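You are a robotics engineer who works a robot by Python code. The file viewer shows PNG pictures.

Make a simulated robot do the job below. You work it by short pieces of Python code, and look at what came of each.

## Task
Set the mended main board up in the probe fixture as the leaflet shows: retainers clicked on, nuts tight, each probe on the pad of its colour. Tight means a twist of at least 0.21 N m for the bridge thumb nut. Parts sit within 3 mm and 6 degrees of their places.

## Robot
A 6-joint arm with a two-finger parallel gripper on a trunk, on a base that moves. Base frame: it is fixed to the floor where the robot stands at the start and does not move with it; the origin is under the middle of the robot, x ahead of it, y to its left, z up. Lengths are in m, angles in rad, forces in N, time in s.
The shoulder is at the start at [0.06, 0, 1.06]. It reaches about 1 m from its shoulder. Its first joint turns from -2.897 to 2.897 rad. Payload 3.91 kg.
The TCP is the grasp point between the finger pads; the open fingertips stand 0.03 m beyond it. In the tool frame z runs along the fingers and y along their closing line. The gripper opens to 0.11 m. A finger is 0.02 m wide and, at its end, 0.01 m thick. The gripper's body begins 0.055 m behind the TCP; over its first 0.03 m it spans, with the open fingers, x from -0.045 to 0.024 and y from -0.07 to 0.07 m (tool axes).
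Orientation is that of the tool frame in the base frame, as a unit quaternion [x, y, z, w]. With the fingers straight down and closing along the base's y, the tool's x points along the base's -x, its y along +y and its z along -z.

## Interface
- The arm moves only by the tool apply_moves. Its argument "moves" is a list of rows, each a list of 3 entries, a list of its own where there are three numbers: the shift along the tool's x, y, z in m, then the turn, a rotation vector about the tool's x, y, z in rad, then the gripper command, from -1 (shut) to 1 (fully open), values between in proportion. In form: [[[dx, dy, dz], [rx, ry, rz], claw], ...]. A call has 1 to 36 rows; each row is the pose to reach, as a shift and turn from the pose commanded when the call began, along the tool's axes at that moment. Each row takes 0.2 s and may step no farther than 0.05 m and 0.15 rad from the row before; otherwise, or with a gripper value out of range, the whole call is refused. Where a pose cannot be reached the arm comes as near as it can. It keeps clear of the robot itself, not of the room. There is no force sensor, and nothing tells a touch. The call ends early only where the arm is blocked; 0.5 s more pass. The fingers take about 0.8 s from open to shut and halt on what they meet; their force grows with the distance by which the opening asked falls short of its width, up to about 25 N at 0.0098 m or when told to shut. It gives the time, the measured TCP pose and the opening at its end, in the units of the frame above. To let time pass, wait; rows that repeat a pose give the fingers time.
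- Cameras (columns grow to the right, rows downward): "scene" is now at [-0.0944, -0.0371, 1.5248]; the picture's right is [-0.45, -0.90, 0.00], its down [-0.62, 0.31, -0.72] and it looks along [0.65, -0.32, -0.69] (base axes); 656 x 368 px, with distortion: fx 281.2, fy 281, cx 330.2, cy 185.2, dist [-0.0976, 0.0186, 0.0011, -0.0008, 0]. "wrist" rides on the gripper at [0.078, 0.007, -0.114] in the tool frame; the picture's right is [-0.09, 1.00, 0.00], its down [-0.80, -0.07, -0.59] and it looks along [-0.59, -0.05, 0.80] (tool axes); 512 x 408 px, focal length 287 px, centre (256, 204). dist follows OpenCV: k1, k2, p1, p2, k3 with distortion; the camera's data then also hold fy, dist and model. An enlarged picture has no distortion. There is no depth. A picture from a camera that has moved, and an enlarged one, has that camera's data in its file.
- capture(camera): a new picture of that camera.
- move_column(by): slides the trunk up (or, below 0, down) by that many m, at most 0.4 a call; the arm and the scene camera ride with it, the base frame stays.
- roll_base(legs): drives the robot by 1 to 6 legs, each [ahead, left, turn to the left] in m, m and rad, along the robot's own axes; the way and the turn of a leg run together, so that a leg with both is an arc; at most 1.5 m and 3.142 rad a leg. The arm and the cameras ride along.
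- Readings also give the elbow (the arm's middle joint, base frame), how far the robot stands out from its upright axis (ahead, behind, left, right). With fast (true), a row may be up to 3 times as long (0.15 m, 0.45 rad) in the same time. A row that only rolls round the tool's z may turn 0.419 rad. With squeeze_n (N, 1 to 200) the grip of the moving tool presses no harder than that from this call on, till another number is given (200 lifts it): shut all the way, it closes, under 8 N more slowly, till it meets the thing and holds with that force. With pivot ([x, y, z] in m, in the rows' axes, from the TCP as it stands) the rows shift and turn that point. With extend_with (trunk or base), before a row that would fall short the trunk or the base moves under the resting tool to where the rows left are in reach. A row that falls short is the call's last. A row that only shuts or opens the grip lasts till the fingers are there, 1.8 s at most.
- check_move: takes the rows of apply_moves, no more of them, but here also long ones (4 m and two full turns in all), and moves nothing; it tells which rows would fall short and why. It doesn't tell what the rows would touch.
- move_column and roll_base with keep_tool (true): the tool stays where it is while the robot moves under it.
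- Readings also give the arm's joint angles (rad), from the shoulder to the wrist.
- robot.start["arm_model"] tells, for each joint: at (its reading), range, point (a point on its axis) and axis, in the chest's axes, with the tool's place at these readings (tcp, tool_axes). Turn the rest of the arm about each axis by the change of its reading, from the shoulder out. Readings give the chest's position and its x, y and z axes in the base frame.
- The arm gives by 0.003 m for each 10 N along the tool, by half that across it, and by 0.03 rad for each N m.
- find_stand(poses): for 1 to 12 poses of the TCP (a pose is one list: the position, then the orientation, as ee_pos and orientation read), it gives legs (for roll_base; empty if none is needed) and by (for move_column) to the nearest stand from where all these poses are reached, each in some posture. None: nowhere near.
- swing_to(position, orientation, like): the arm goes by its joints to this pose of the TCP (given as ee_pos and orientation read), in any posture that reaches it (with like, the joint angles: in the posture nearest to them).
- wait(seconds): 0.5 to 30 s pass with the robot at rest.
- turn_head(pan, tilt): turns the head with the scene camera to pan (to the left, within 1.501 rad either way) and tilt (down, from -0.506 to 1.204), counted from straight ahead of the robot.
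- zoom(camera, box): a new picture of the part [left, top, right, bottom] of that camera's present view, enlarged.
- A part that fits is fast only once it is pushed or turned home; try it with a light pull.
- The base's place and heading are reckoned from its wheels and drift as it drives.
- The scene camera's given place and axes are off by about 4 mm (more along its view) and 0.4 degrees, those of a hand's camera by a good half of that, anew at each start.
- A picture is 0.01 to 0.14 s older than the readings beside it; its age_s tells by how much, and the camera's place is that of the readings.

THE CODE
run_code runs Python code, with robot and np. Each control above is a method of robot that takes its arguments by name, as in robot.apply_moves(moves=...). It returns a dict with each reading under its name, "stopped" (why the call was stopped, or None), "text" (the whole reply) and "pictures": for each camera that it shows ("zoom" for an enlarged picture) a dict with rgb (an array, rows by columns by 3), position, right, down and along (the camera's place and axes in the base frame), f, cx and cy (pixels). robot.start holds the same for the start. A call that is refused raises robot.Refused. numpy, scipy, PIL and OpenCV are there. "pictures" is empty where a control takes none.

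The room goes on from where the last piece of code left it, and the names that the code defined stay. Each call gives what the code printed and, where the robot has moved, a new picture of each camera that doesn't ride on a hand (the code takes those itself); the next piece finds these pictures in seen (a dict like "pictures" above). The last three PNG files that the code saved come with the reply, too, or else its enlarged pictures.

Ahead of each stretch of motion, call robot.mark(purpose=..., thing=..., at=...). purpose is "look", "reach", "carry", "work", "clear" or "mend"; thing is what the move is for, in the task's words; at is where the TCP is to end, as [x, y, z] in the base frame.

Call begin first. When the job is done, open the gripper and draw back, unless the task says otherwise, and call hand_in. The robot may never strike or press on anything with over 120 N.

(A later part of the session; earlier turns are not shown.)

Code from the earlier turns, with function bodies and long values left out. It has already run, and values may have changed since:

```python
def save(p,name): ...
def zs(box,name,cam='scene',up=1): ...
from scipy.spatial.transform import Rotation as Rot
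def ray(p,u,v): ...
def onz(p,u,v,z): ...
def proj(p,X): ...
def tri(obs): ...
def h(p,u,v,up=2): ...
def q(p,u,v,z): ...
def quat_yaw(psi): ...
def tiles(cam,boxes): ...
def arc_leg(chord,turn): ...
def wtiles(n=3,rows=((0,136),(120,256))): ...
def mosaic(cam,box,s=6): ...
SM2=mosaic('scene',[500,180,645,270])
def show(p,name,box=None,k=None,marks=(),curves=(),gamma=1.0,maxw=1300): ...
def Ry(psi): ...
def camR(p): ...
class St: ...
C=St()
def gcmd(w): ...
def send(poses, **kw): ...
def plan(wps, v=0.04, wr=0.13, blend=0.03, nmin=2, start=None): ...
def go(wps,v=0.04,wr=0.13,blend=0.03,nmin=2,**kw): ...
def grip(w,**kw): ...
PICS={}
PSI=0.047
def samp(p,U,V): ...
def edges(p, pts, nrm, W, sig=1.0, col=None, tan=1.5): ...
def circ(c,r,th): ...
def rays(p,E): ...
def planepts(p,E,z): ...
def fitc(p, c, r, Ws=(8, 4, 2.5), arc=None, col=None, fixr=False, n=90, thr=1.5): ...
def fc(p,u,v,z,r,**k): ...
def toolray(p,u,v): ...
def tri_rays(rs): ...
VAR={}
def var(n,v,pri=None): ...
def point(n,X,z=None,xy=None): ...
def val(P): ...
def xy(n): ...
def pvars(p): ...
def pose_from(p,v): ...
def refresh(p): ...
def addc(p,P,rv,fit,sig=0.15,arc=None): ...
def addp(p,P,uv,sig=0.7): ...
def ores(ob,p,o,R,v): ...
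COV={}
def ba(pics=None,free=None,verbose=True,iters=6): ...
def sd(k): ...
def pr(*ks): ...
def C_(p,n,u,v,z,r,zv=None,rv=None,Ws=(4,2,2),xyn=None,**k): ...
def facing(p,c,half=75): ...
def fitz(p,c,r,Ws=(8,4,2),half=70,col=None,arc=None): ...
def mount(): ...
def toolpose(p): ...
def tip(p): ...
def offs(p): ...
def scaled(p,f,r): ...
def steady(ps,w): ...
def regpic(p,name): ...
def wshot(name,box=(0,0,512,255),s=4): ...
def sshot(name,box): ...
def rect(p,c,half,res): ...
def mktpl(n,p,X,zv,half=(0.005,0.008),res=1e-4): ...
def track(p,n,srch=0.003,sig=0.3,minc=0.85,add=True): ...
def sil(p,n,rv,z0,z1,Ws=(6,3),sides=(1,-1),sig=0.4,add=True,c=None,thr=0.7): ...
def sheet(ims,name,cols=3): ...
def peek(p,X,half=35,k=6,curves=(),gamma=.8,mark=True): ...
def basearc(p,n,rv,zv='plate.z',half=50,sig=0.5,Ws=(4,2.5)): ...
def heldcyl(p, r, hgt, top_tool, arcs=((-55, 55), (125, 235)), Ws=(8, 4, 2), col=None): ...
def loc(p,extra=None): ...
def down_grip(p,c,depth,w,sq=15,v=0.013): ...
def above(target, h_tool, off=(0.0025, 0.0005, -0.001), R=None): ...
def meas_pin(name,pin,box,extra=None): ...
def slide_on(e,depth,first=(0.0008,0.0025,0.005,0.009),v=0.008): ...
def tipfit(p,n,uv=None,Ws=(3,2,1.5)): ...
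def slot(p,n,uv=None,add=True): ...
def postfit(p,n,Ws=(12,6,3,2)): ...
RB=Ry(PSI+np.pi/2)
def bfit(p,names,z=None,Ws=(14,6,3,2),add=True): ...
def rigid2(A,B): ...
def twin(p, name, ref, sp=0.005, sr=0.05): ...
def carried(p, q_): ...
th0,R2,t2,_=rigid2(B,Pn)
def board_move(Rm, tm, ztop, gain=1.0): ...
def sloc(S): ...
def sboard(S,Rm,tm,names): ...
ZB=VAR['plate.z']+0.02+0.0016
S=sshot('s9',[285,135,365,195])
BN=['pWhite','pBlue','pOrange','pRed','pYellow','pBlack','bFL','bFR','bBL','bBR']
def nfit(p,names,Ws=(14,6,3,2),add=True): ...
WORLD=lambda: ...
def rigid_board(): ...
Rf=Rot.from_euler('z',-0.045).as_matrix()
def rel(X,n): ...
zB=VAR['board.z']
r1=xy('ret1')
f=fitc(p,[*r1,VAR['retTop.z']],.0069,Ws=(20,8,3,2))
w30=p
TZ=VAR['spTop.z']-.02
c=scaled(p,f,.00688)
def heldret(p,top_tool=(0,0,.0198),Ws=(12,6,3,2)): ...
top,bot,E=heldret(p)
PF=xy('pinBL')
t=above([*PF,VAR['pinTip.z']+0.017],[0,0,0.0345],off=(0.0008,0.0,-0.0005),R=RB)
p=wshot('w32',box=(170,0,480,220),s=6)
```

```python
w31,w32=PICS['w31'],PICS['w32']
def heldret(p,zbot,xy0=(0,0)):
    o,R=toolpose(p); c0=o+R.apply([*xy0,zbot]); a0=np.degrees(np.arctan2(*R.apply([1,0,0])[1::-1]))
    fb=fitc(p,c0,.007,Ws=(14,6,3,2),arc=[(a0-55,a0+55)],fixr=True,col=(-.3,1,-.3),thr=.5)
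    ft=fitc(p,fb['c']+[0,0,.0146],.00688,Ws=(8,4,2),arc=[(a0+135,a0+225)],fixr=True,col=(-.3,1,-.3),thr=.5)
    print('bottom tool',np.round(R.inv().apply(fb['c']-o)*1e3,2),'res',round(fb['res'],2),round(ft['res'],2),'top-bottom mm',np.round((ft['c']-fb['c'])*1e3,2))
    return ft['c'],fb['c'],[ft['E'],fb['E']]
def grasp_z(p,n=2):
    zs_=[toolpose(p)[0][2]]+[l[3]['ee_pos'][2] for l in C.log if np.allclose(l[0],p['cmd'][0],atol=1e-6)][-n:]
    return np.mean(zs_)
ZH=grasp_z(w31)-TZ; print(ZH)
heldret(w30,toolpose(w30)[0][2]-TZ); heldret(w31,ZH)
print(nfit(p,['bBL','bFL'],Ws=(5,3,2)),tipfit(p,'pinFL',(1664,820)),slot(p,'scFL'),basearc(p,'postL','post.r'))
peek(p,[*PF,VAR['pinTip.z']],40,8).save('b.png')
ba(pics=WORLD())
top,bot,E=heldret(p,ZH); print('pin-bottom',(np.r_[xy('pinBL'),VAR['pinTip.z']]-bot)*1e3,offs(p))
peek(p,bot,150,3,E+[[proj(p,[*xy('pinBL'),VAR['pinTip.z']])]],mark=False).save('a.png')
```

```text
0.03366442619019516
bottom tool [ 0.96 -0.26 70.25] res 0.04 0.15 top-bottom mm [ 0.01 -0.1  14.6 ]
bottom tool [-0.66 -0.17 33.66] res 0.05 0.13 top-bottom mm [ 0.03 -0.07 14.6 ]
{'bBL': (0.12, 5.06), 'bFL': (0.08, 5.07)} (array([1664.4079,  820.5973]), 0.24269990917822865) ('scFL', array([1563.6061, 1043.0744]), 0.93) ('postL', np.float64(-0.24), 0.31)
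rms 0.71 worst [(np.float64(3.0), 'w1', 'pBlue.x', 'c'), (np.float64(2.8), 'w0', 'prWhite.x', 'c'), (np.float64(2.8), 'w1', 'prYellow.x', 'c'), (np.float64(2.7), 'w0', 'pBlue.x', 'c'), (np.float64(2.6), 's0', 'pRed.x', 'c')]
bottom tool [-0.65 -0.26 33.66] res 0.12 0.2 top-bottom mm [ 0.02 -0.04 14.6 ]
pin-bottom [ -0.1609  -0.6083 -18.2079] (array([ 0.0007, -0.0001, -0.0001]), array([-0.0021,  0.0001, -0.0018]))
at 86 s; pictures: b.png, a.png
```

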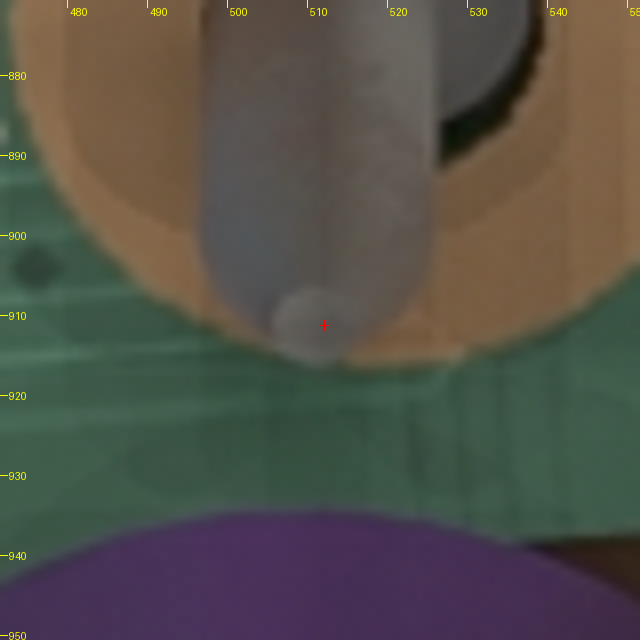

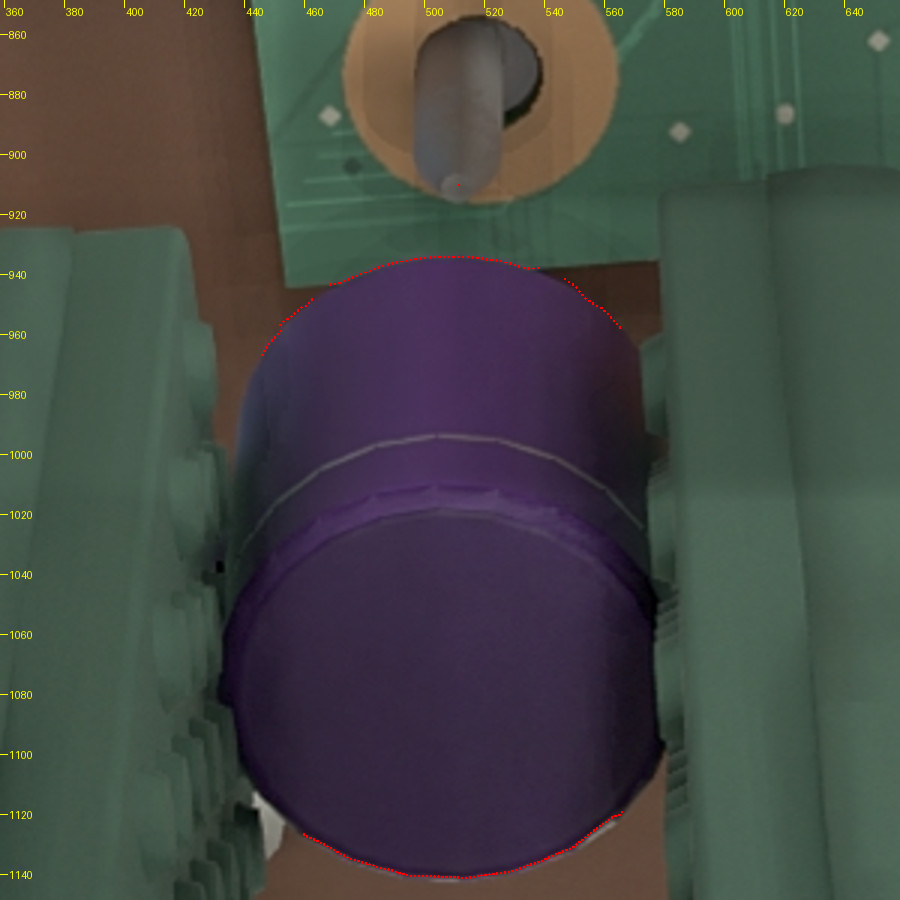

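```python
def meas_ret(name,pin,pads,box,zh=None):
    p=wshot(name,box=box,s=6); print(nfit(p,pads,Ws=(20,8,3,2))); loc(p)
    top,bot,E=heldret(p,zh or ZH); e=np.r_[xy(pin),VAR['pinTip.z']]-bot
    print('pin-bottom',e*1e3,'gap to board',round((bot[2]-VAR['board.z'])*1e3,2),offs(p)); return p,e,bot,E
d=np.r_[xy('pinBL'),VAR['pinTip.z']+0.002]-bot
go([(C.p+d*[.8,.8,1],RB,0)],v=0.012)
BOX=(200,0,430,215)
p,e,bot,E=meas_ret('w33','pinBL',['pBlack','pYellow','pRed'],BOX)
if np.linalg.norm(e[:2])<1.3e-3:
    robot.mark(purpose='work',thing='press retainer home',at=[float(PF[0]),float(PF[1]),0.919])
    p0=C.p+[e[0]*.8,e[1]*.8,0]; D=bot[2]-VAR['board.z']; seat=p0-[0,0,D]
    send([(p0-[0,0,z],RB,0) for z in (0.0004,0.002,0.0045,0.008,D-0.001,D+0.001,D+0.0025)])
    p,e,bot,E=meas_ret('w34','pinBL',['pBlack','pYellow','pRed'],BOX)
peek(p,bot,150,3,E,mark=False).save('a.png')
S=sshot('s10',[290,135,330,170]); show(S,'b.png',k=2,gamma=.7)
```

```text
t 86.6 rows 3 cmd [ 0.6595 -0.2348  0.9317] err mm [0.4 1.6 0.7] mrad [-0. -0. -0.] w 0.0127 chest z 1.0599 stopped None
{'pBlack': (0.27, 7.58), 'pYellow': (0.29, 7.58), 'pRed': (0.13, 7.56)}
rms 0.34 worst [(np.float64(0.6), 'w33', 'npRed.x', 'c'), (np.float64(0.1), 'w33', 'npBlack.x', 'c'), (np.float64(0.1), 'w33', 'npYellow.x', 'c')]
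bottom tool [-0.66 -0.26 33.66] res 0.09 0.23 top-bottom mm [ 0.04 -0.06 14.6 ]
pin-bottom [ 1.4387 -1.4064 -2.0268] gap to board 12.39 (array([-0.0008,  0.0011, -0.0001]), array([-0.0019, -0.0003, -0.0019]))
at 87 s; pictures: scene, a.png, b.png
```

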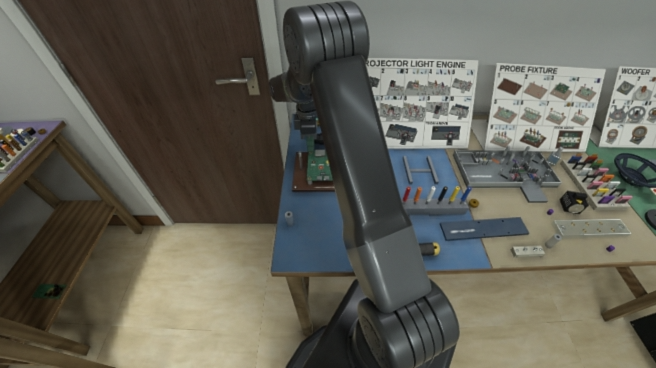

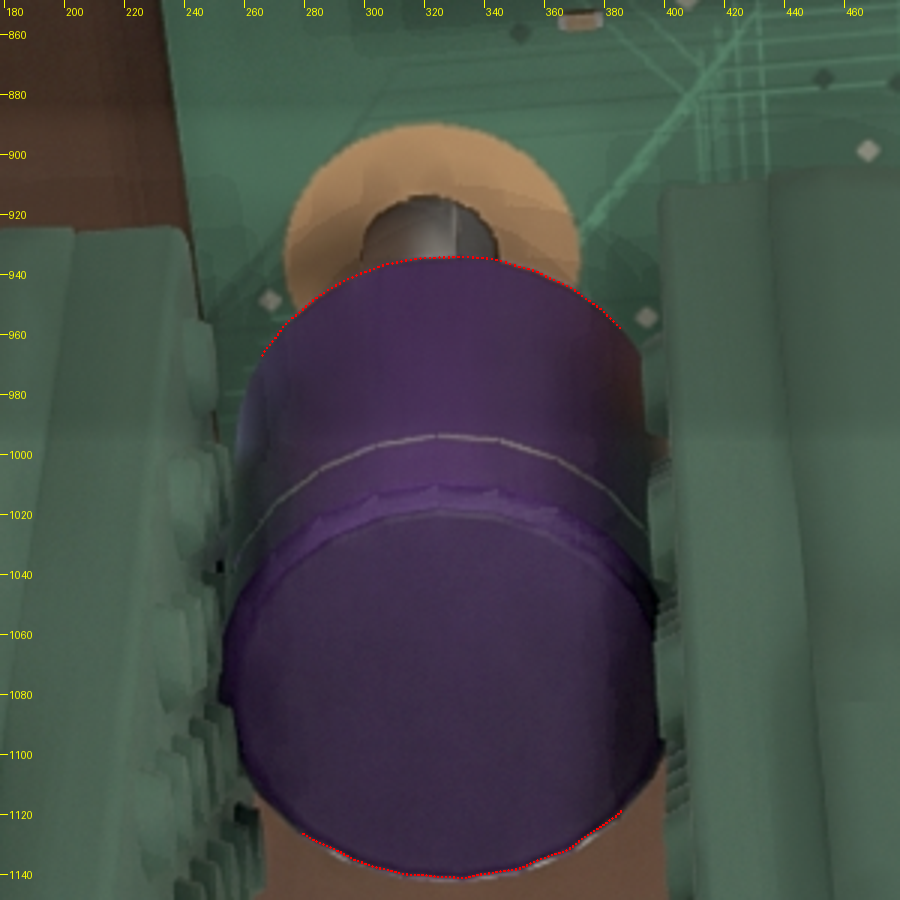

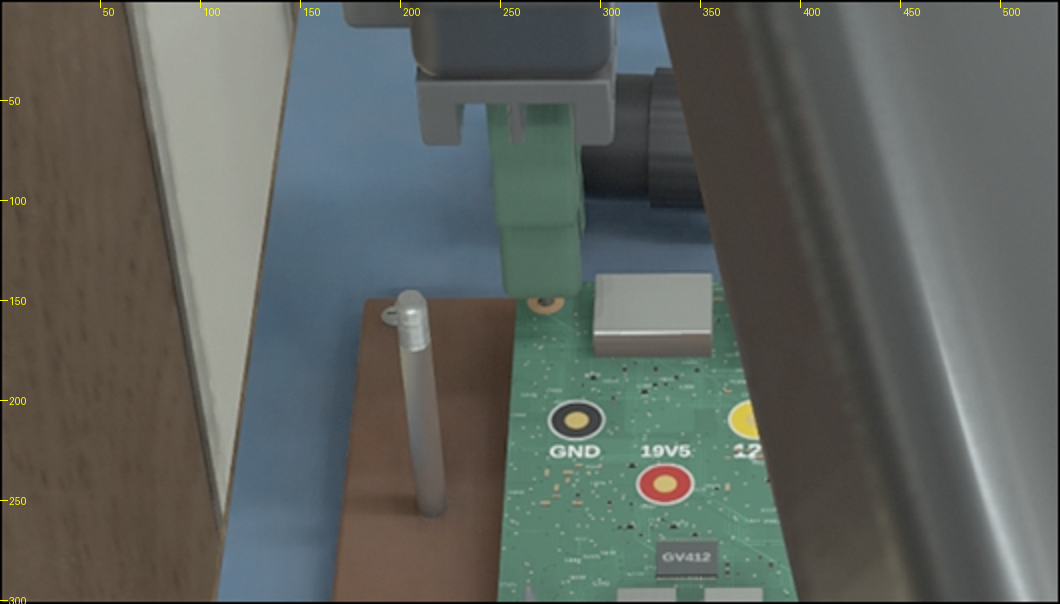

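```python
def trim(e,dz=0.0,g=0.9): return send([(C.p+[e[0]*g,e[1]*g,dz],C.R,0)])
trim(e,-0.0005)
p,e,bot,E=meas_ret('w34','pinBL',['pBlack','pYellow','pRed'],BOX)
if np.linalg.norm(e[:2])<1.0e-3:
    robot.mark(purpose='work',thing='press retainer home',at=[float(PF[0]),float(PF[1]),0.919])
    p0=C.p+[e[0]*.8,e[1]*.8,0]; D=bot[2]-VAR['board.z']; seat=p0-[0,0,D]
    send([(p0-[0,0,z],RB,0) for z in (0.0008,0.0025,0.005,0.008,D-0.001,D+0.001,D+0.0025)])
    p,e,bot,E=meas_ret('w35','pinBL',['pBlack','pYellow','pRed'],BOX)
peek(p,bot,150,3,E,mark=False).save('a.png')
```

```text
t 87.3 rows 1 cmd [ 0.6608 -0.236   0.9312] err mm [-1.1  1.5 -1.1] mrad [-0. -0. -0.] w 0.0127 chest z 1.0599 stopped None
{'pBlack': (0.25, 7.66), 'pYellow': (0.28, 7.65), 'pRed': (0.12, 7.64)}
rms 0.34 worst [(np.float64(0.5), 'w34', 'npRed.x', 'c'), (np.float64(0.2), 'w34', 'npBlack.x', 'c'), (np.float64(0.2), 'w34', 'npYellow.x', 'c')]
bottom tool [-0.65 -0.27 33.66] res 0.08 0.22 top-bottom mm [ 0.03 -0.07 14.6 ]
pin-bottom [ 0.1923  0.2406 -0.979 ] gap to board 11.34 (array([-0.0009,  0.0007, -0.0006]), array([-0.0007,  0.0002, -0.002 ]))
t 89.0 rows 7 cmd [ 0.661  -0.2358  0.9173] err mm [-0.8  1.   1.2] mrad [-3.  6. -2.] w 0.0127 chest z 1.0602 stopped None
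{'pBlack': (0.26, 7.55), 'pYellow': (0.31, 7.55), 'pRed': (0.13, 7.52)}
rms 0.4 worst [(np.float64(0.7), 'w35', 'npRed.x', 'c'), (np.float64(0.1), 'w35', 'npBlack.x', 'c'), (np.float64(0.0), 'w35', 'npYellow.x', 'c')]
bottom tool [-0.66 -0.24 33.66] res 0.06 0.19 top-bottom mm [ 0.06 -0.06 14.6 ]
pin-bottom [-0.1129 -0.4737 10.5418] gap to board -0.18 (array([-0.0007,  0.0013,  0.0017]), array([-0.0036,  0.0023, -0.0019]))
at 89 s; pictures: scene, a.png
```

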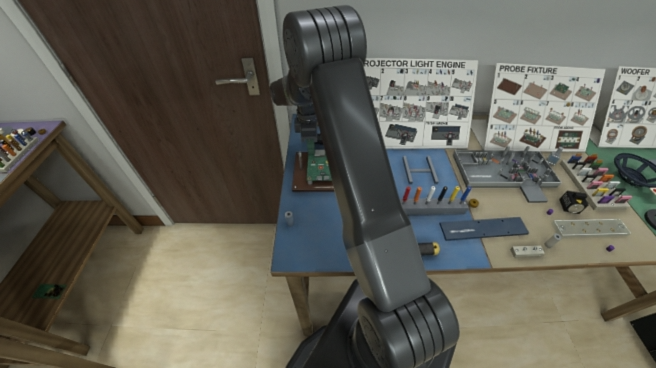

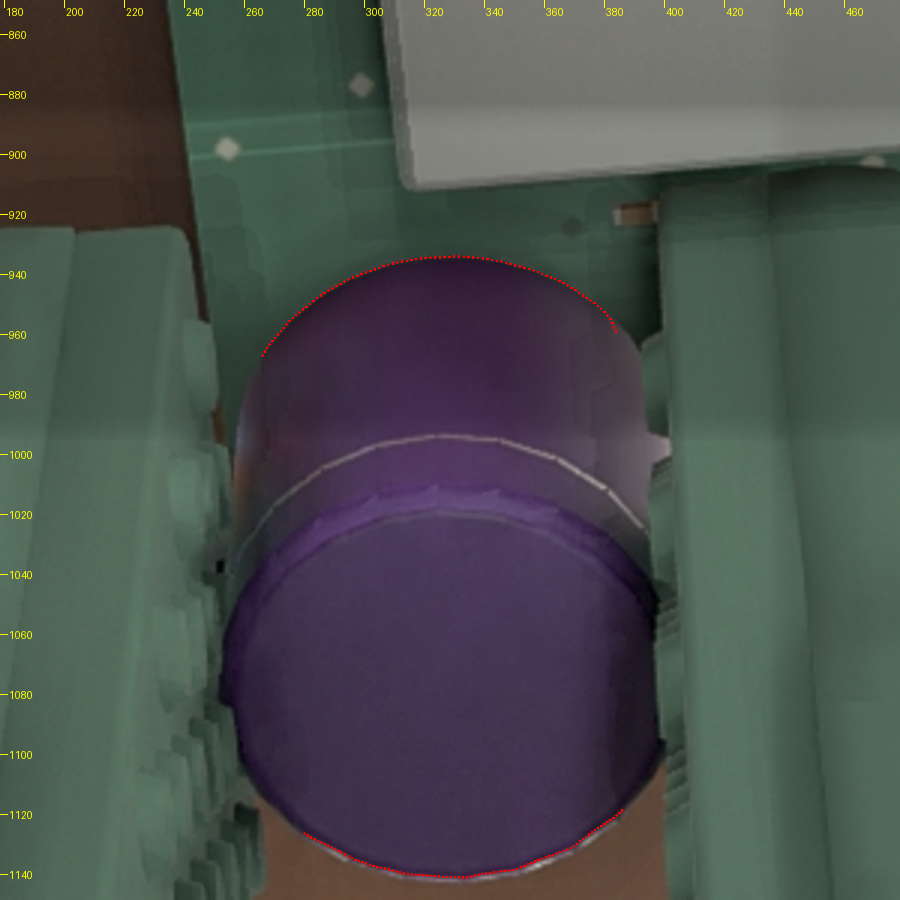

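```python
seat=seat+[0,-0.0003,0]
send([(seat-[0,0,z],RB,0) for z in (0.0045,0.006)])
p,e,bot,E=meas_ret('w36','pinBL',['pBlack','pYellow','pRed'],BOX)
send([(seat+[0,0,z],RB,0) for z in (-0.002,0.001,0.002)])
p,e,bot,E=meas_ret('w37','pinBL',['pBlack','pYellow','pRed'],BOX)
peek(p,bot,150,3,E,mark=False).save('a.png')
```

```text
t 89.6 rows 2 cmd [ 0.661  -0.2361  0.9138] err mm [-0.8  1.3  4.7] mrad [-2.  4. -2.] w 0.0127 chest z 1.0602 stopped None
{'pBlack': (0.27, 7.55), 'pYellow': (0.33, 7.55), 'pRed': (0.14, 7.52)}
rms 0.4 worst [(np.float64(0.7), 'w36', 'npRed.x', 'c'), (np.float64(0.1), 'w36', 'npBlack.x', 'c'), (np.float64(0.0), 'w36', 'npYellow.x', 'c')]
bottom tool [-0.66 -0.24 33.66] res 0.06 0.18 top-bottom mm [ 0.03 -0.09 14.6 ]
pin-bottom [-0.1111 -0.4679 10.5562] gap to board -0.2 (array([-0.0007,  0.0016,  0.0052]), array([-0.0016,  0.0006, -0.0013]))
t 90.3 rows 3 cmd [ 0.661  -0.2361  0.9218] err mm [-0.7  1.3 -3.2] mrad [-0.  3. -2.] w 0.0126 chest z 1.0597 stopped None
{'pBlack': (0.24, 7.57), 'pYellow': (0.3, 7.56), 'pRed': (0.14, 7.54)}
rms 0.43 worst [(np.float64(0.7), 'w37', 'npRed.x', 'c'), (np.float64(0.2), 'w37', 'npBlack.x', 'c'), (np.float64(0.2), 'w37', 'npYellow.x', 'c')]
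bottom tool [-0.64 -0.19 33.66] res 0.08 0.2 top-bottom mm [ 0.11 -0.08 14.6 ]
pin-bottom [-0.121  -0.4484 10.4941] gap to board -0.13 (array([-0.0006,  0.0016, -0.0028]), array([-0.0003,  0.0021, -0.0021]))
at 90 s; pictures: scene, a.png
```

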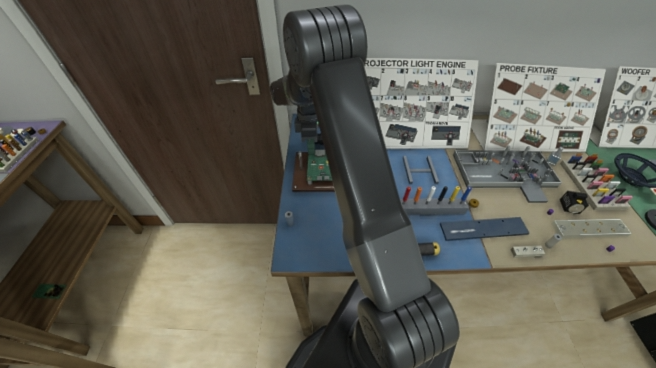

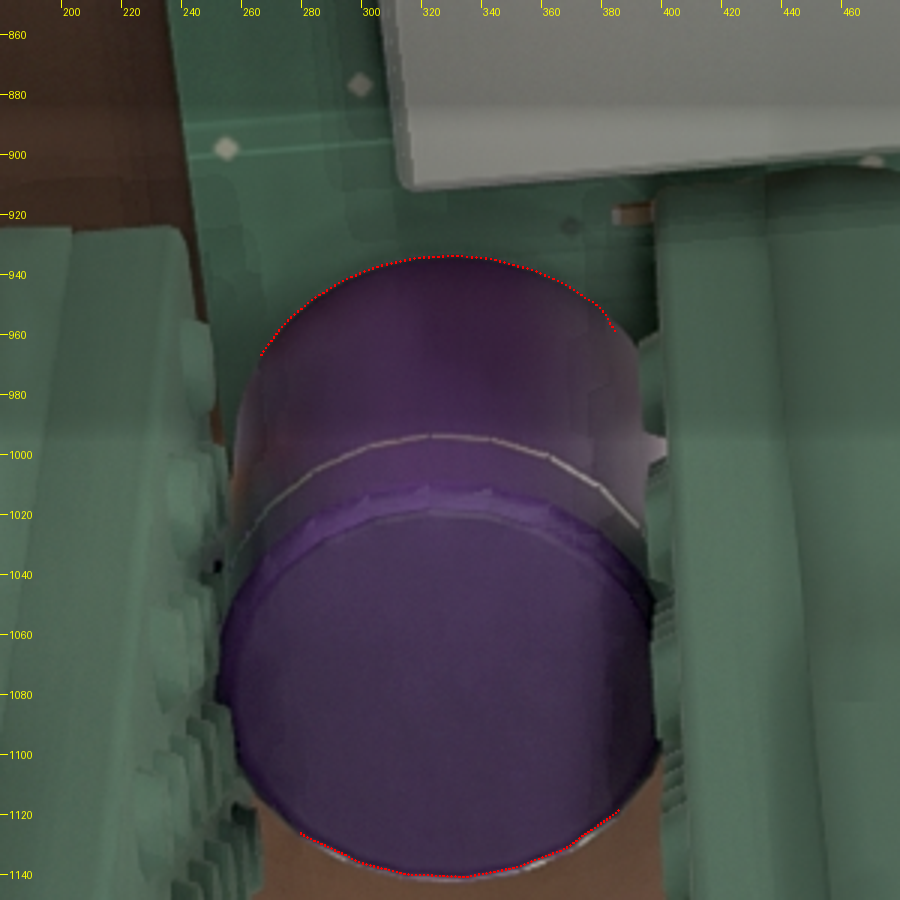

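```python
def travel(wps,w,hold=0,**k):
    # constant opening, or one clean change after the first rows
    ps=plan([(a_,b_,w) for a_,b_ in wps],**k); w0_=C.w
    return send([(a_,b_,w0_ if i<hold else w) for i,(a_,b_,_) in enumerate(ps)])
robot.mark(purpose='clear',thing='retainer',at=[float(PF[0]),float(PF[1]),0.99])
send([(C.p-[0,0,0.001],RB,0.034)])
r2=xy('ret2')
robot.mark(purpose='reach',thing='retainer',at=[float(r2[0]),float(r2[1]),0.884])
travel([(C.p+[0,0,0.07],RB),([r2[0]-.001,r2[1],0.992],RB),([r2[0]-.001,r2[1],0.92],RB)],0.034)
def see_ret(name,n):
    p=wshot(name,box=(214,90,298,171),s=6)
    o,R=toolpose(p); a0=np.degrees(np.arctan2(*R.apply([1,0,0])[1::-1]))
    fb=fitc(p,[*xy(n),TZ],.007,Ws=(25,10,4,2),arc=[(a0-60,a0+60)],fixr=True,col=(-.3,1,-.3),thr=.5)
    ft=fitc(p,fb['c']+[0,0,.0146],.00688,Ws=(8,4,2),arc=[(a0+100,a0+260)],fixr=True,col=(-.3,1,-.3),thr=.5)
    print(n,fb['c'],round(fb['res'],2),round(ft['res'],2),(ft['c']-fb['c'])*1e3,'from tip',(ft['c']-tip(p))*1e3,offs(p)); show(p,'b.png',k=1.3,curves=[fb['E'],ft['E']],gamma=.7)
    return p,ft['c']
p,c=see_ret('w38','ret2')
```

```text
t 91.1 rows 1 cmd [ 0.661  -0.2361  0.9208] err mm [ 1.   0.7 -1.1] mrad [-0.  6. -2.] w 0.034 chest z 1.06 stopped None
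t 93.7 rows 11 cmd [ 0.61   -0.4792  0.92  ] err mm [ 1.5  1.2 -0.9] mrad [-0.  6. -2.] w 0.034 chest z 1.0591 stopped None
ret2 [ 0.6105 -0.4792  0.8497] 0.09 0.18 [-0.0582  0.0514 14.6   ] from tip [  0.03     0.2691 -25.5795] (array([ 0.0004, -0.0002, -0.0001]), array([-0.0008,  0.0044, -0.0011]))
at 94 s; pictures: scene, b.png
```

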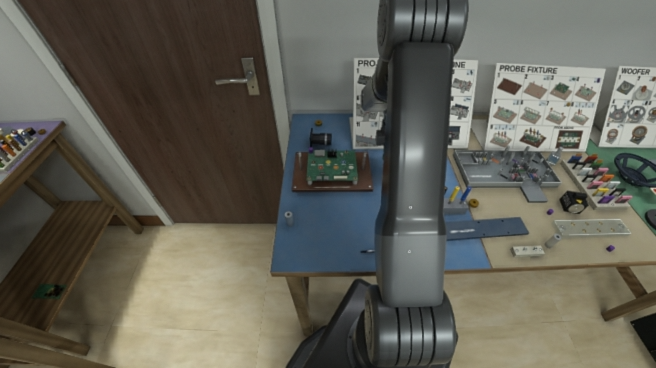

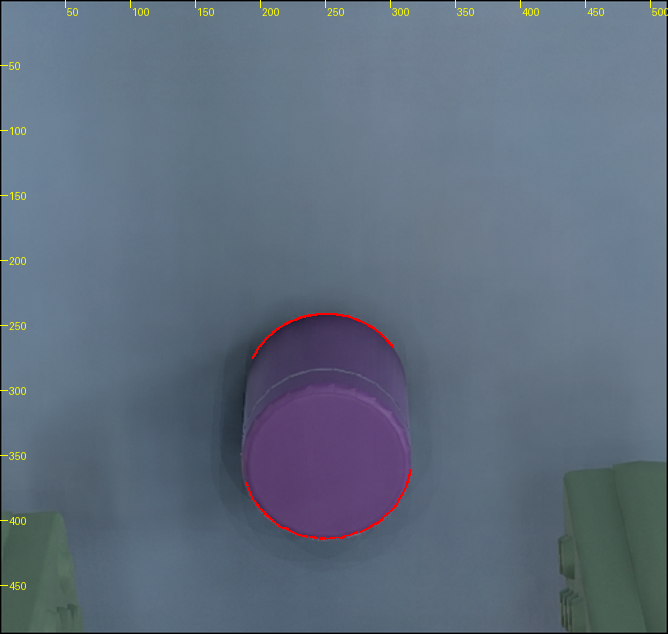

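```python
def pick_ret(p,c,w,name):
    global ZH
    down_grip(p,c,0.0102,w,sq=25)
    p=wshot(name,box=(214,120,298,200),s=6); ZH=grasp_z(p)-TZ
    top,bot,E=heldret(p,ZH); o,R=toolpose(p); return R.inv().apply(bot-o)
hb=pick_ret(p,c,0.034,'w39')
PF=xy('pinBR'); RA=Ry(PSI)
robot.mark(purpose='carry',thing='retainer onto back right pin',at=[float(PF[0]),float(PF[1]),0.92])
t=above([*PF,VAR['pinTip.z']+0.0035],hb,off=(0.0005,0.0003,-0.001),R=RA)
go([(C.p+[0,0,0.105],RB,0),([t[0],t[1],0.99],RA,0),(t,RA,0)],v=0.04,wr=0.145,blend=0.02)
BOX=(170,0,430,215)
p,e,bot,E=meas_ret('w40','pinBR',['pWhite','pBlue','pOrange','pYellow'],BOX)
show(p,'a.png',curves=E)
```

```text
t 94.8 rows 4 cmd [ 0.61   -0.4789  0.8842] err mm [ 0.6  0.2 -0.8] mrad [-2.  4. -2.] w 0.034 chest z 1.0591 stopped None
t 95.6 rows 1 cmd [ 0.61   -0.4789  0.8842] err mm [ 0.8  0.5 -0.5] mrad [-3.  8. -0.] w 0.0129 chest z 1.0591 stopped None
bottom tool [ 0.79 -0.34 34.27] res 0.08 0.17 top-bottom mm [-0.01 -0.01 14.6 ]
t 99.5 rows 17 cmd [ 0.6661 -0.3522  0.9347] err mm [ 3.1 -1.   0.1] mrad [-2.  2. -3.] w 0.0129 chest z 1.0591 stopped None
{'pWhite': (0.14, 7.55), 'pBlue': (0.26, 7.57), 'pYellow': (0.27, 7.57)}
rms 0.25 worst [(np.float64(0.3), 'w40', 'npBlue.x', 'c'), (np.float64(0.3), 'w40', 'npWhite.x', 'c'), (np.float64(0.2), 'w40', 'npYellow.x', 'c')]
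bottom tool [ 0.78 -0.32 34.28] res 0.08 0.18 top-bottom mm [ 0.02  0.08 14.6 ]
pin-bottom [-2.1825  1.6282 -4.0519] gap to board 14.41 (array([ 0.0027, -0.0013, -0.0004]), array([-0.0029,  0.0022, -0.0008]))
at 99 s; pictures: scene, a.png
```

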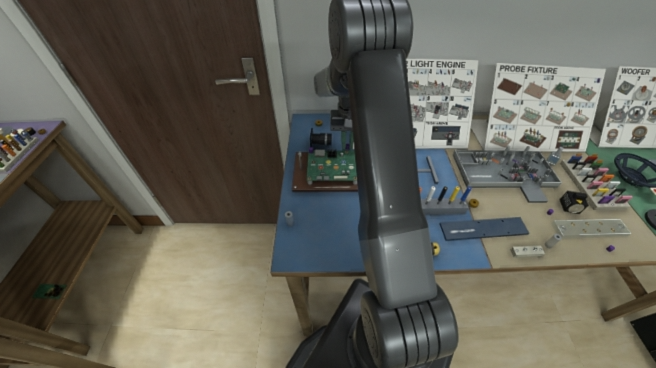

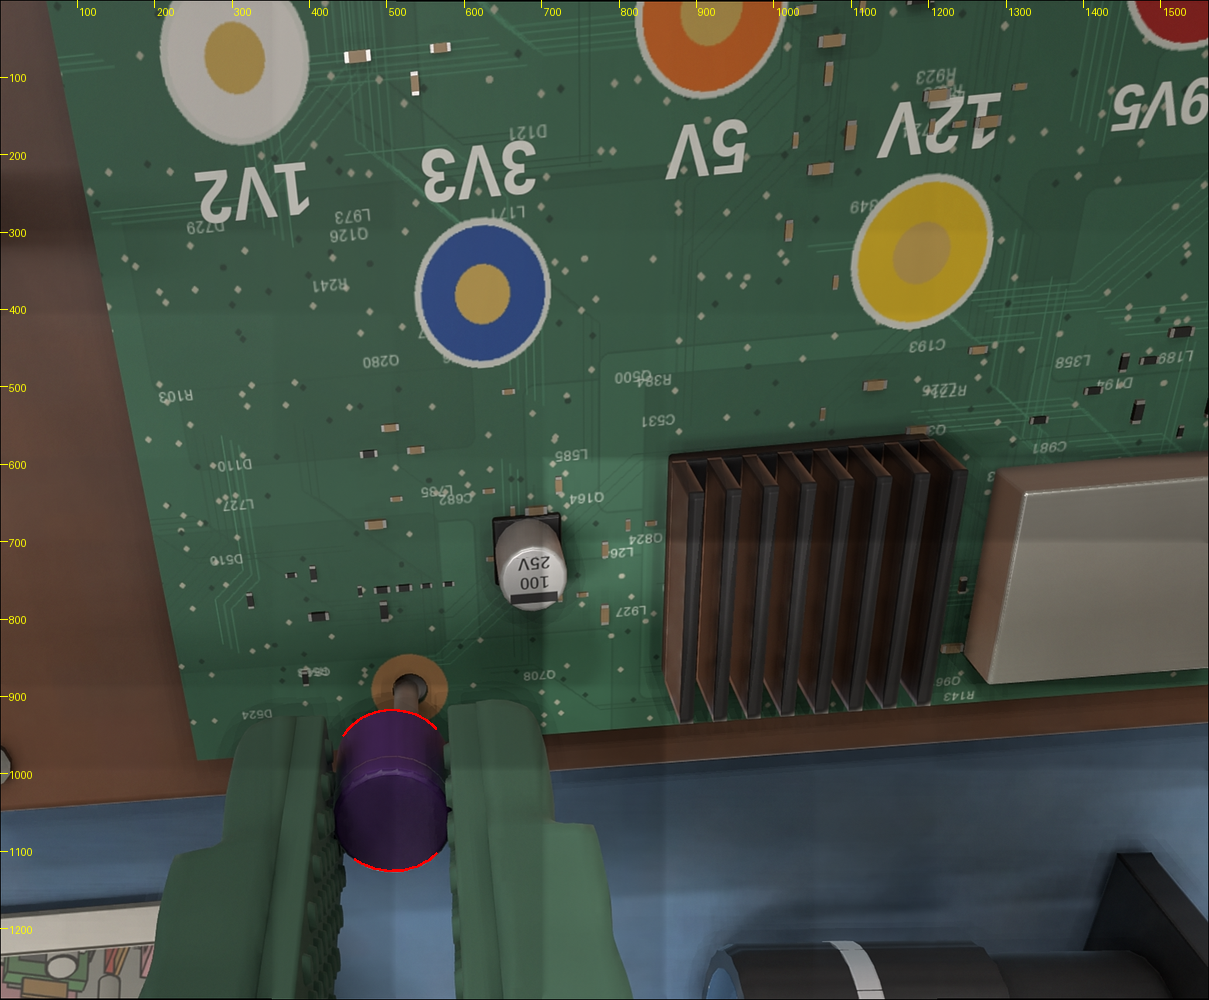

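```python
def set_ret(pin,pads,box,tag,e):
    PF=xy(pin)
    for k in range(3):
        trim(e,min(0,e[2]+0.0015))
        p,e,bot,E=meas_ret('%s_%d'%(tag,k),pin,pads,box)
        if np.linalg.norm(e[:2])<0.95e-3: break
    else: raise RuntimeError('not centred')
    robot.mark(purpose='work',thing='press retainer home and try it',at=[float(PF[0]),float(PF[1]),0.919])
    p0=C.p+[e[0]*.8,e[1]*.8,0]; D=bot[2]-VAR['board.z']; seat=p0-[0,0,D]
    send([(p0-[0,0,z],C.R,0) for z in (0.0008,0.0025,0.005,0.008,D-0.001,D+0.0015)])
    p,e,bot,E=meas_ret(tag+'_s',pin,pads,box)
    o,R=toolpose(p)
    if bot[2]-VAR['board.z']>0.003 or np.linalg.norm(e[:2])>0.0012: peek(p,bot,150,3,E,mark=False).save('a.png'); raise RuntimeError('not seated')
    send([(seat-[0,0,z],C.R,0) for z in (0.004,0.006,0.006,0.002,-0.001,-0.002)])
    p,e,bot,E=meas_ret(tag+'_p',pin,pads,box)
    peek(p,bot,150,3,E,mark=False).save('a.png')
    return seat,bot[2]-VAR['board.z']
seat,gap=set_ret('pinBR',['pBlue','pYellow','pWhite'],(170,0,400,200),'w41',e)
```

```text
t 100.0 rows 1 cmd [ 0.6641 -0.3507  0.9321] err mm [ 2.7 -1.2 -0.1] mrad [-2.  2. -3.] w 0.0129 chest z 1.0591 stopped None
{'pBlue': (0.27, 7.63), 'pYellow': (0.27, 7.63), 'pWhite': (0.14, 7.6)}
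rms 0.43 worst [(np.float64(0.6), 'w41_0', 'npWhite.x', 'c'), (np.float64(0.3), 'w41_0', 'npBlue.x', 'c'), (np.float64(0.3), 'w41_0', 'npYellow.x', 'c')]
bottom tool [ 0.78 -0.32 34.28] res 0.09 0.17 top-bottom mm [ 0.02  0.07 14.6 ]
pin-bottom [ 0.1253  0.4055 -1.4247] gap to board 11.79 (array([ 0.0023, -0.0016, -0.0005]), array([-0.0022,  0.0008, -0.0031]))
t 101.4 rows 6 cmd [ 0.6642 -0.3504  0.9188] err mm [ 2.5 -0.5  2.1] mrad [-6. -2. -1.] w 0.0129 chest z 1.0591 stopped None
{'pBlue': (0.27, 7.61), 'pYellow': (0.29, 7.61), 'pWhite': (0.16, 7.58)}
rms 0.39 worst [(np.float64(0.5), 'w41_s', 'npWhite.x', 'c'), (np.float64(0.4), 'w41_s', 'npBlue.x', 'c'), (np.float64(0.2), 'w41_s', 'npYellow.x', 'c')]
bottom tool [ 0.77 -0.34 34.28] res 0.08 0.15 top-bottom mm [-0.01  0.1  14.6 ]
pin-bottom [-0.1732 -0.6475  9.6874] gap to board 0.67 (array([ 0.0025, -0.0008,  0.0017]), array([-0.0065, -0.0009, -0.004 ]))
t 102.7 rows 6 cmd [ 0.6642 -0.3504  0.9223] err mm [ 2.4 -1.1 -2.6] mrad [-6.  4. -3.] w 0.0129 chest z 1.0595 stopped None
{'pBlue': (0.3, 7.62), 'pYellow': (0.3, 7.62), 'pWhite': (0.15, 7.59)}
rms 0.42 worst [(np.float64(0.6), 'w41_p', 'npWhite.x', 'c'), (np.float64(0.4), 'w41_p', 'npBlue.x', 'c'), (np.float64(0.2), 'w41_p', 'npYellow.x', 'c')]
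bottom tool [ 0.72 -0.33 34.28] res 0.09 0.14 top-bottom mm [-0.05  0.1  14.6 ]
pin-bottom [-0.5049 -0.0684 10.649 ] gap to board -0.29 (array([ 0.0028, -0.0014, -0.0028]), array([-0.0093,  0.0003, -0.004 ]))
at 103 s; pictures: scene, a.png
```

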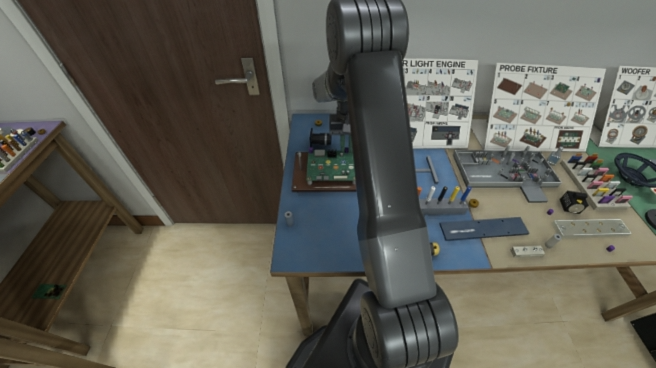

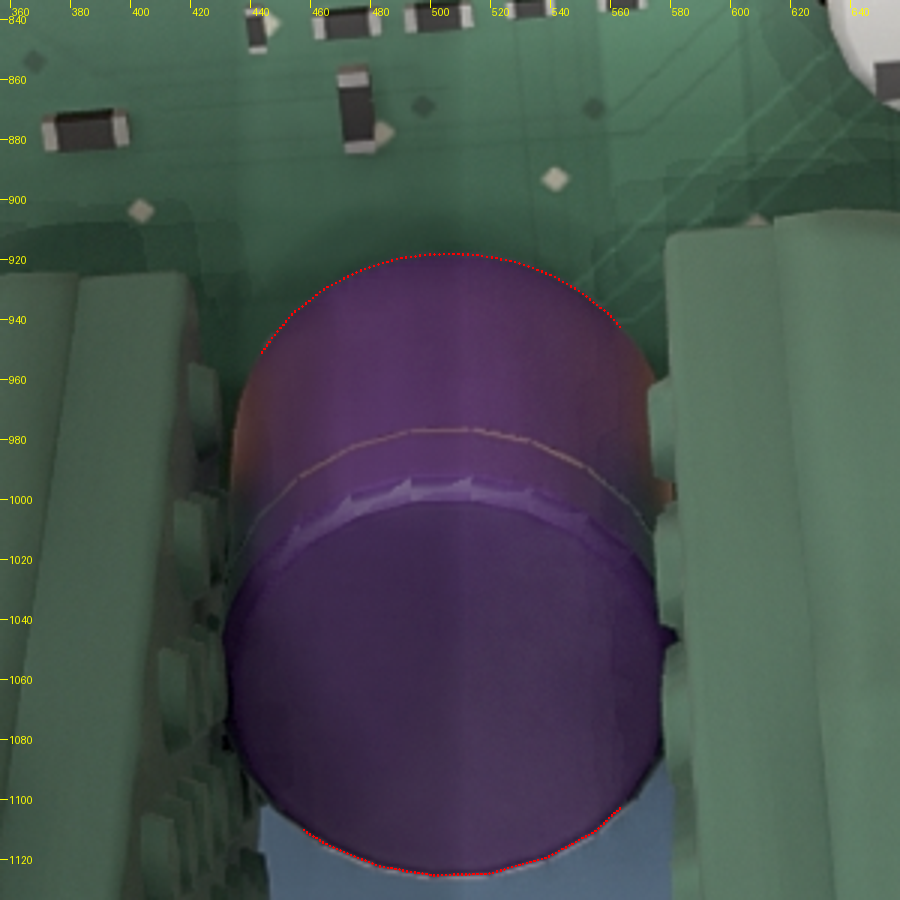

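```python
SF=sshot('s11',[500,175,645,270]); show(SF,'a.png')
print('lamp feet',onz(SM2,411,152,TZ),onz(SM2,445,229,TZ),onz(SM2,558,246,TZ))
for uv in [(471,94),(527,101),(619,120)]: print([onz(SM2,*uv,z) for z in (.89,.91,.93)])
print('ramp',onz(SM2,326,171,TZ))
pr('br0.z','slTop.z','nutTop.z','sl.r')
print('bridge corners',[onz(SM2,*uv,VAR['br0.z']) for uv in [(379,288),(871,285),(957,380),(442,382)]])
for n in ('ret3','ret4','sl1','sl2','nut1','nut2','prRed','prWhite','prBlack','prYellow','prBlue'): print(n,xy(n))
```

```text
lamp feet [ 0.5176 -1.0419  0.8497] [ 0.4701 -1.0333  0.8497] [ 0.462  -1.082   0.8497]
[array([ 0.522 , -1.0469,  0.89  ]), array([ 0.5044, -1.0239,  0.91  ]), array([ 0.4867, -1.0009,  0.93  ])]
[array([ 0.5186, -1.0715,  0.89  ]), array([ 0.501 , -1.0477,  0.91  ]), array([ 0.4834, -1.024 ,  0.93  ])]
[array([ 0.5082, -1.1087,  0.89  ]), array([ 0.4909, -1.0838,  0.91  ]), array([ 0.4737, -1.0588,  0.93  ])]
ramp [ 0.5037 -0.9934  0.8497]
br0.z=866.18(0.00)  slTop.z=896.08(0.00)  nutTop.z=863.89(0.00)  sl.r=9.98(0.00)
bridge corners [array([ 0.4227, -0.9676,  0.8662]), array([ 0.4332, -1.1942,  0.8662]), array([ 0.3836, -1.1967,  0.8662]), array([ 0.3737, -0.9697,  0.8662])]
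ret3 [ 0.4614 -0.9768]
ret4 [ 0.3377 -1.1058]
sl1 [ 0.3996 -0.1958]
sl2 [ 0.3504 -0.9216]
nut1 [ 0.8568 -0.2459]
nut2 [ 0.4862 -0.7385]
prRed [ 0.4602 -0.516 ]
prWhite [ 0.4632 -0.5839]
prBlack [ 0.4648 -0.6178]
prYellow [ 0.4663 -0.6517]
prBlue [ 0.4679 -0.6856]
at 103 s; pictures: a.png
```

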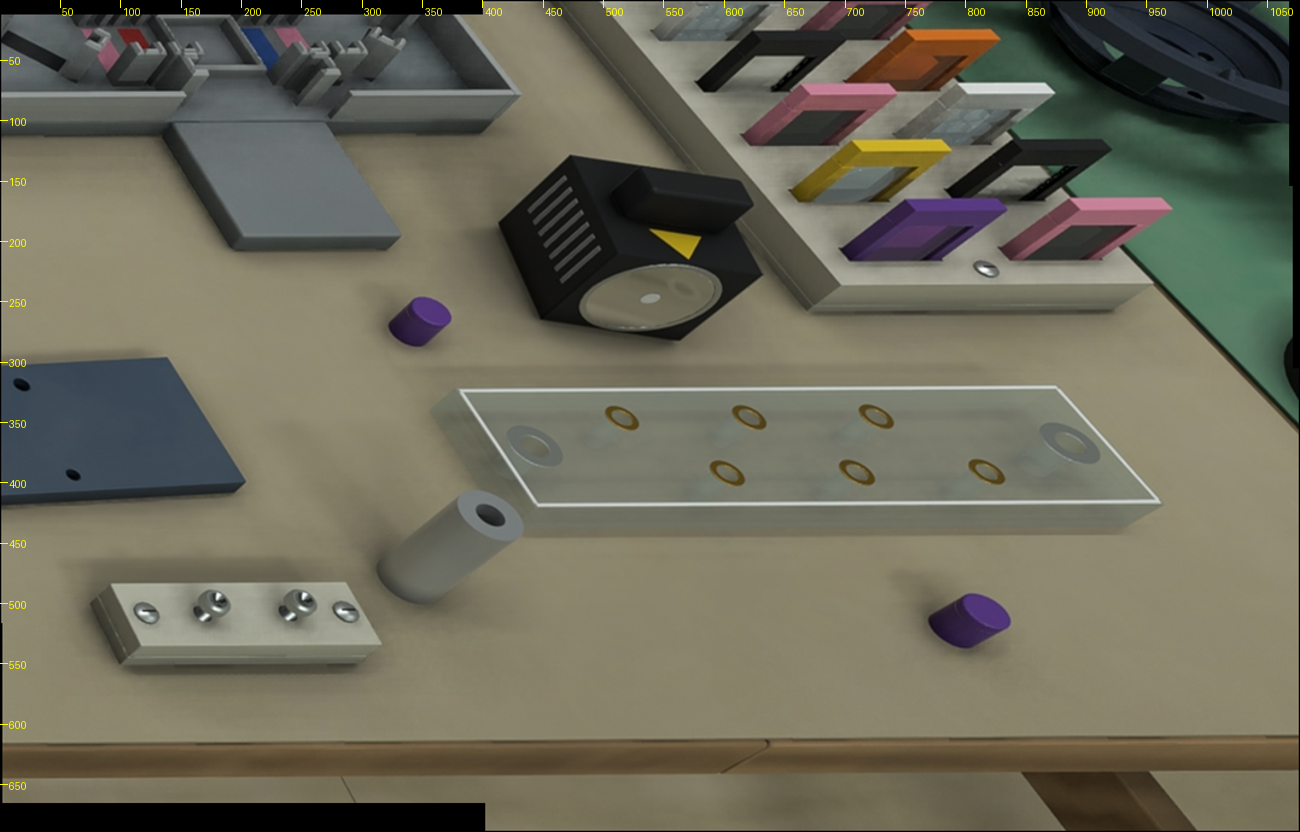

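```python
robot.mark(purpose='clear',thing='retainer',at=[float(PF[0]),float(PF[1]),1.0])
send([(C.p-[0,0,0.001],RA,0.032)])
r3=xy('ret3')
robot.mark(purpose='reach',thing='retainer',at=[float(r3[0]),float(r3[1]),0.884])
travel([(C.p+[0,0,0.09],RA),([r3[0]-.001,r3[1],1.01],RA),([r3[0]-.001,r3[1],0.92],RA)],0.032,v=0.047,blend=0.04)
p,c=see_ret('w42','ret3')
```

```text
t 103.5 rows 1 cmd [ 0.6642 -0.3504  0.9213] err mm [ 1.7  1.2 -0.3] mrad [ 0.  0. -3.] w 0.0318 chest z 1.059 stopped None
t 108.7 rows 20 cmd [ 0.4604 -0.9768  0.92  ] err mm [1.4 1.5 2.8] mrad [ 2.  0. -3.] w 0.0318 chest z 1.0605 stopped None
ret3 [ 0.4612 -0.9768  0.8497] 0.09 0.16 [-0.2436 -0.0011 14.6   ] from tip [ -1.2234  -1.9473 -26.0718] (array([0.0018, 0.0019, 0.0004]), array([ 0.0019,  0.001 , -0.0043]))
at 109 s; pictures: scene, b.png
```

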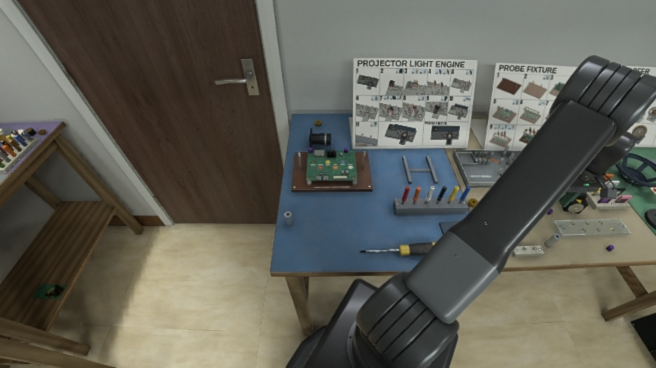

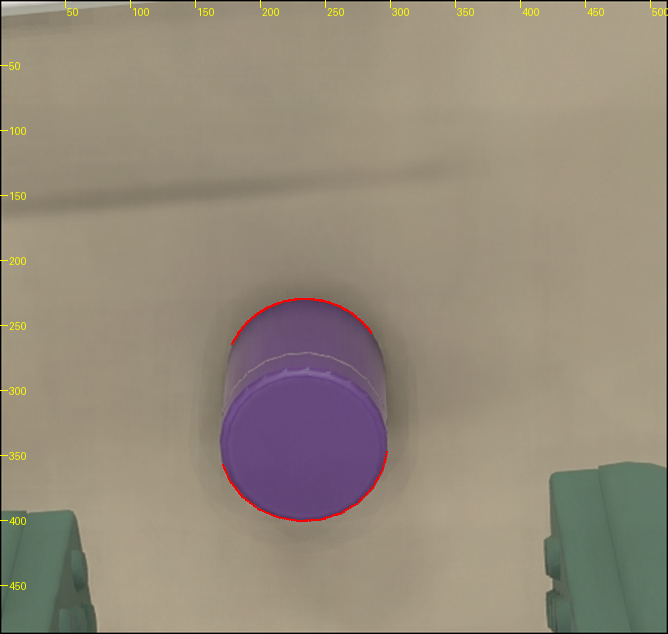

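```python
c=c+[0.0007,0,-0.0015]
hb=pick_ret(p,c,0.032,'w43')
PF=xy('pinFR')
robot.mark(purpose='carry',thing='retainer onto front right pin',at=[float(PF[0]),float(PF[1]),0.92])
t=above([*PF,VAR['pinTip.z']+0.004],hb,off=(0.001,0.0003,-0.0005),R=RB)
go([(C.p+[0,0,0.125],RA,0),([t[0],t[1],1.005],RB,0),(t,RB,0)],v=0.047,wr=0.145,blend=0.035)
BOX=(60,60,330,235)
p=wshot('w44',box=BOX,s=6); print(nfit(p,['pWhite','pBlue','bBR'],Ws=(25,10,4,2))); loc(p); print(slot(p,'scFR'),basearc(p,'postR','post.r')); loc(p)
top,bot,E=heldret(p,ZH); e=np.r_[PF,VAR['pinTip.z']]-bot; print(e*1e3,offs(p))
show(p,'a.png',curves=E)
```

```text
t 109.9 rows 5 cmd [ 0.4599 -0.9787  0.8822] err mm [ 0.8  2.6 -0.2] mrad [ 4.  0. -3.] w 0.0318 chest z 1.0605 stopped None
t 110.9 rows 1 cmd [ 0.4599 -0.9787  0.8822] err mm [ 1.1  2.4 -0.2] mrad [ 4.  0. -3.] w 0.0133 chest z 1.0605 stopped None
bottom tool [-0.09 -0.29 31.91] res 0.06 0.19 top-bottom mm [-0.11 -0.02 14.6 ]
t 115.9 rows 19 cmd [ 0.5476 -0.38    0.9323] err mm [ 3.6  2.5 -1.3] mrad [-1.  1. -0.] w 0.0132 chest z 1.0609 stopped None
{'pWhite': (0.09, 7.53), 'pBlue': (0.22, 7.56), 'bBR': (0.26, 6.4)}
rms 0.39 worst [(np.float64(0.4), 'w44', 'npBlue.x', 'c'), (np.float64(0.4), 'w44', 'npWhite.x', 'c')]
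None ('postR', np.float64(0.03), 0.41)
rms 0.31 worst [(np.float64(0.4), 'w44', 'npBlue.x', 'c'), (np.float64(0.3), 'w44', 'npWhite.x', 'c'), (np.float64(0.1), 'w44', 'postR.x', 'c')]
bottom tool [-0.07 -0.28 31.91] res 0.07 0.22 top-bottom mm [ 0.   -0.08 14.6 ]
[-1.505  -1.7137 -4.1641] (array([ 0.0025,  0.002 , -0.0003]), array([-0.0027,  0.0006, -0.0002]))
at 116 s; pictures: scene, a.png
```

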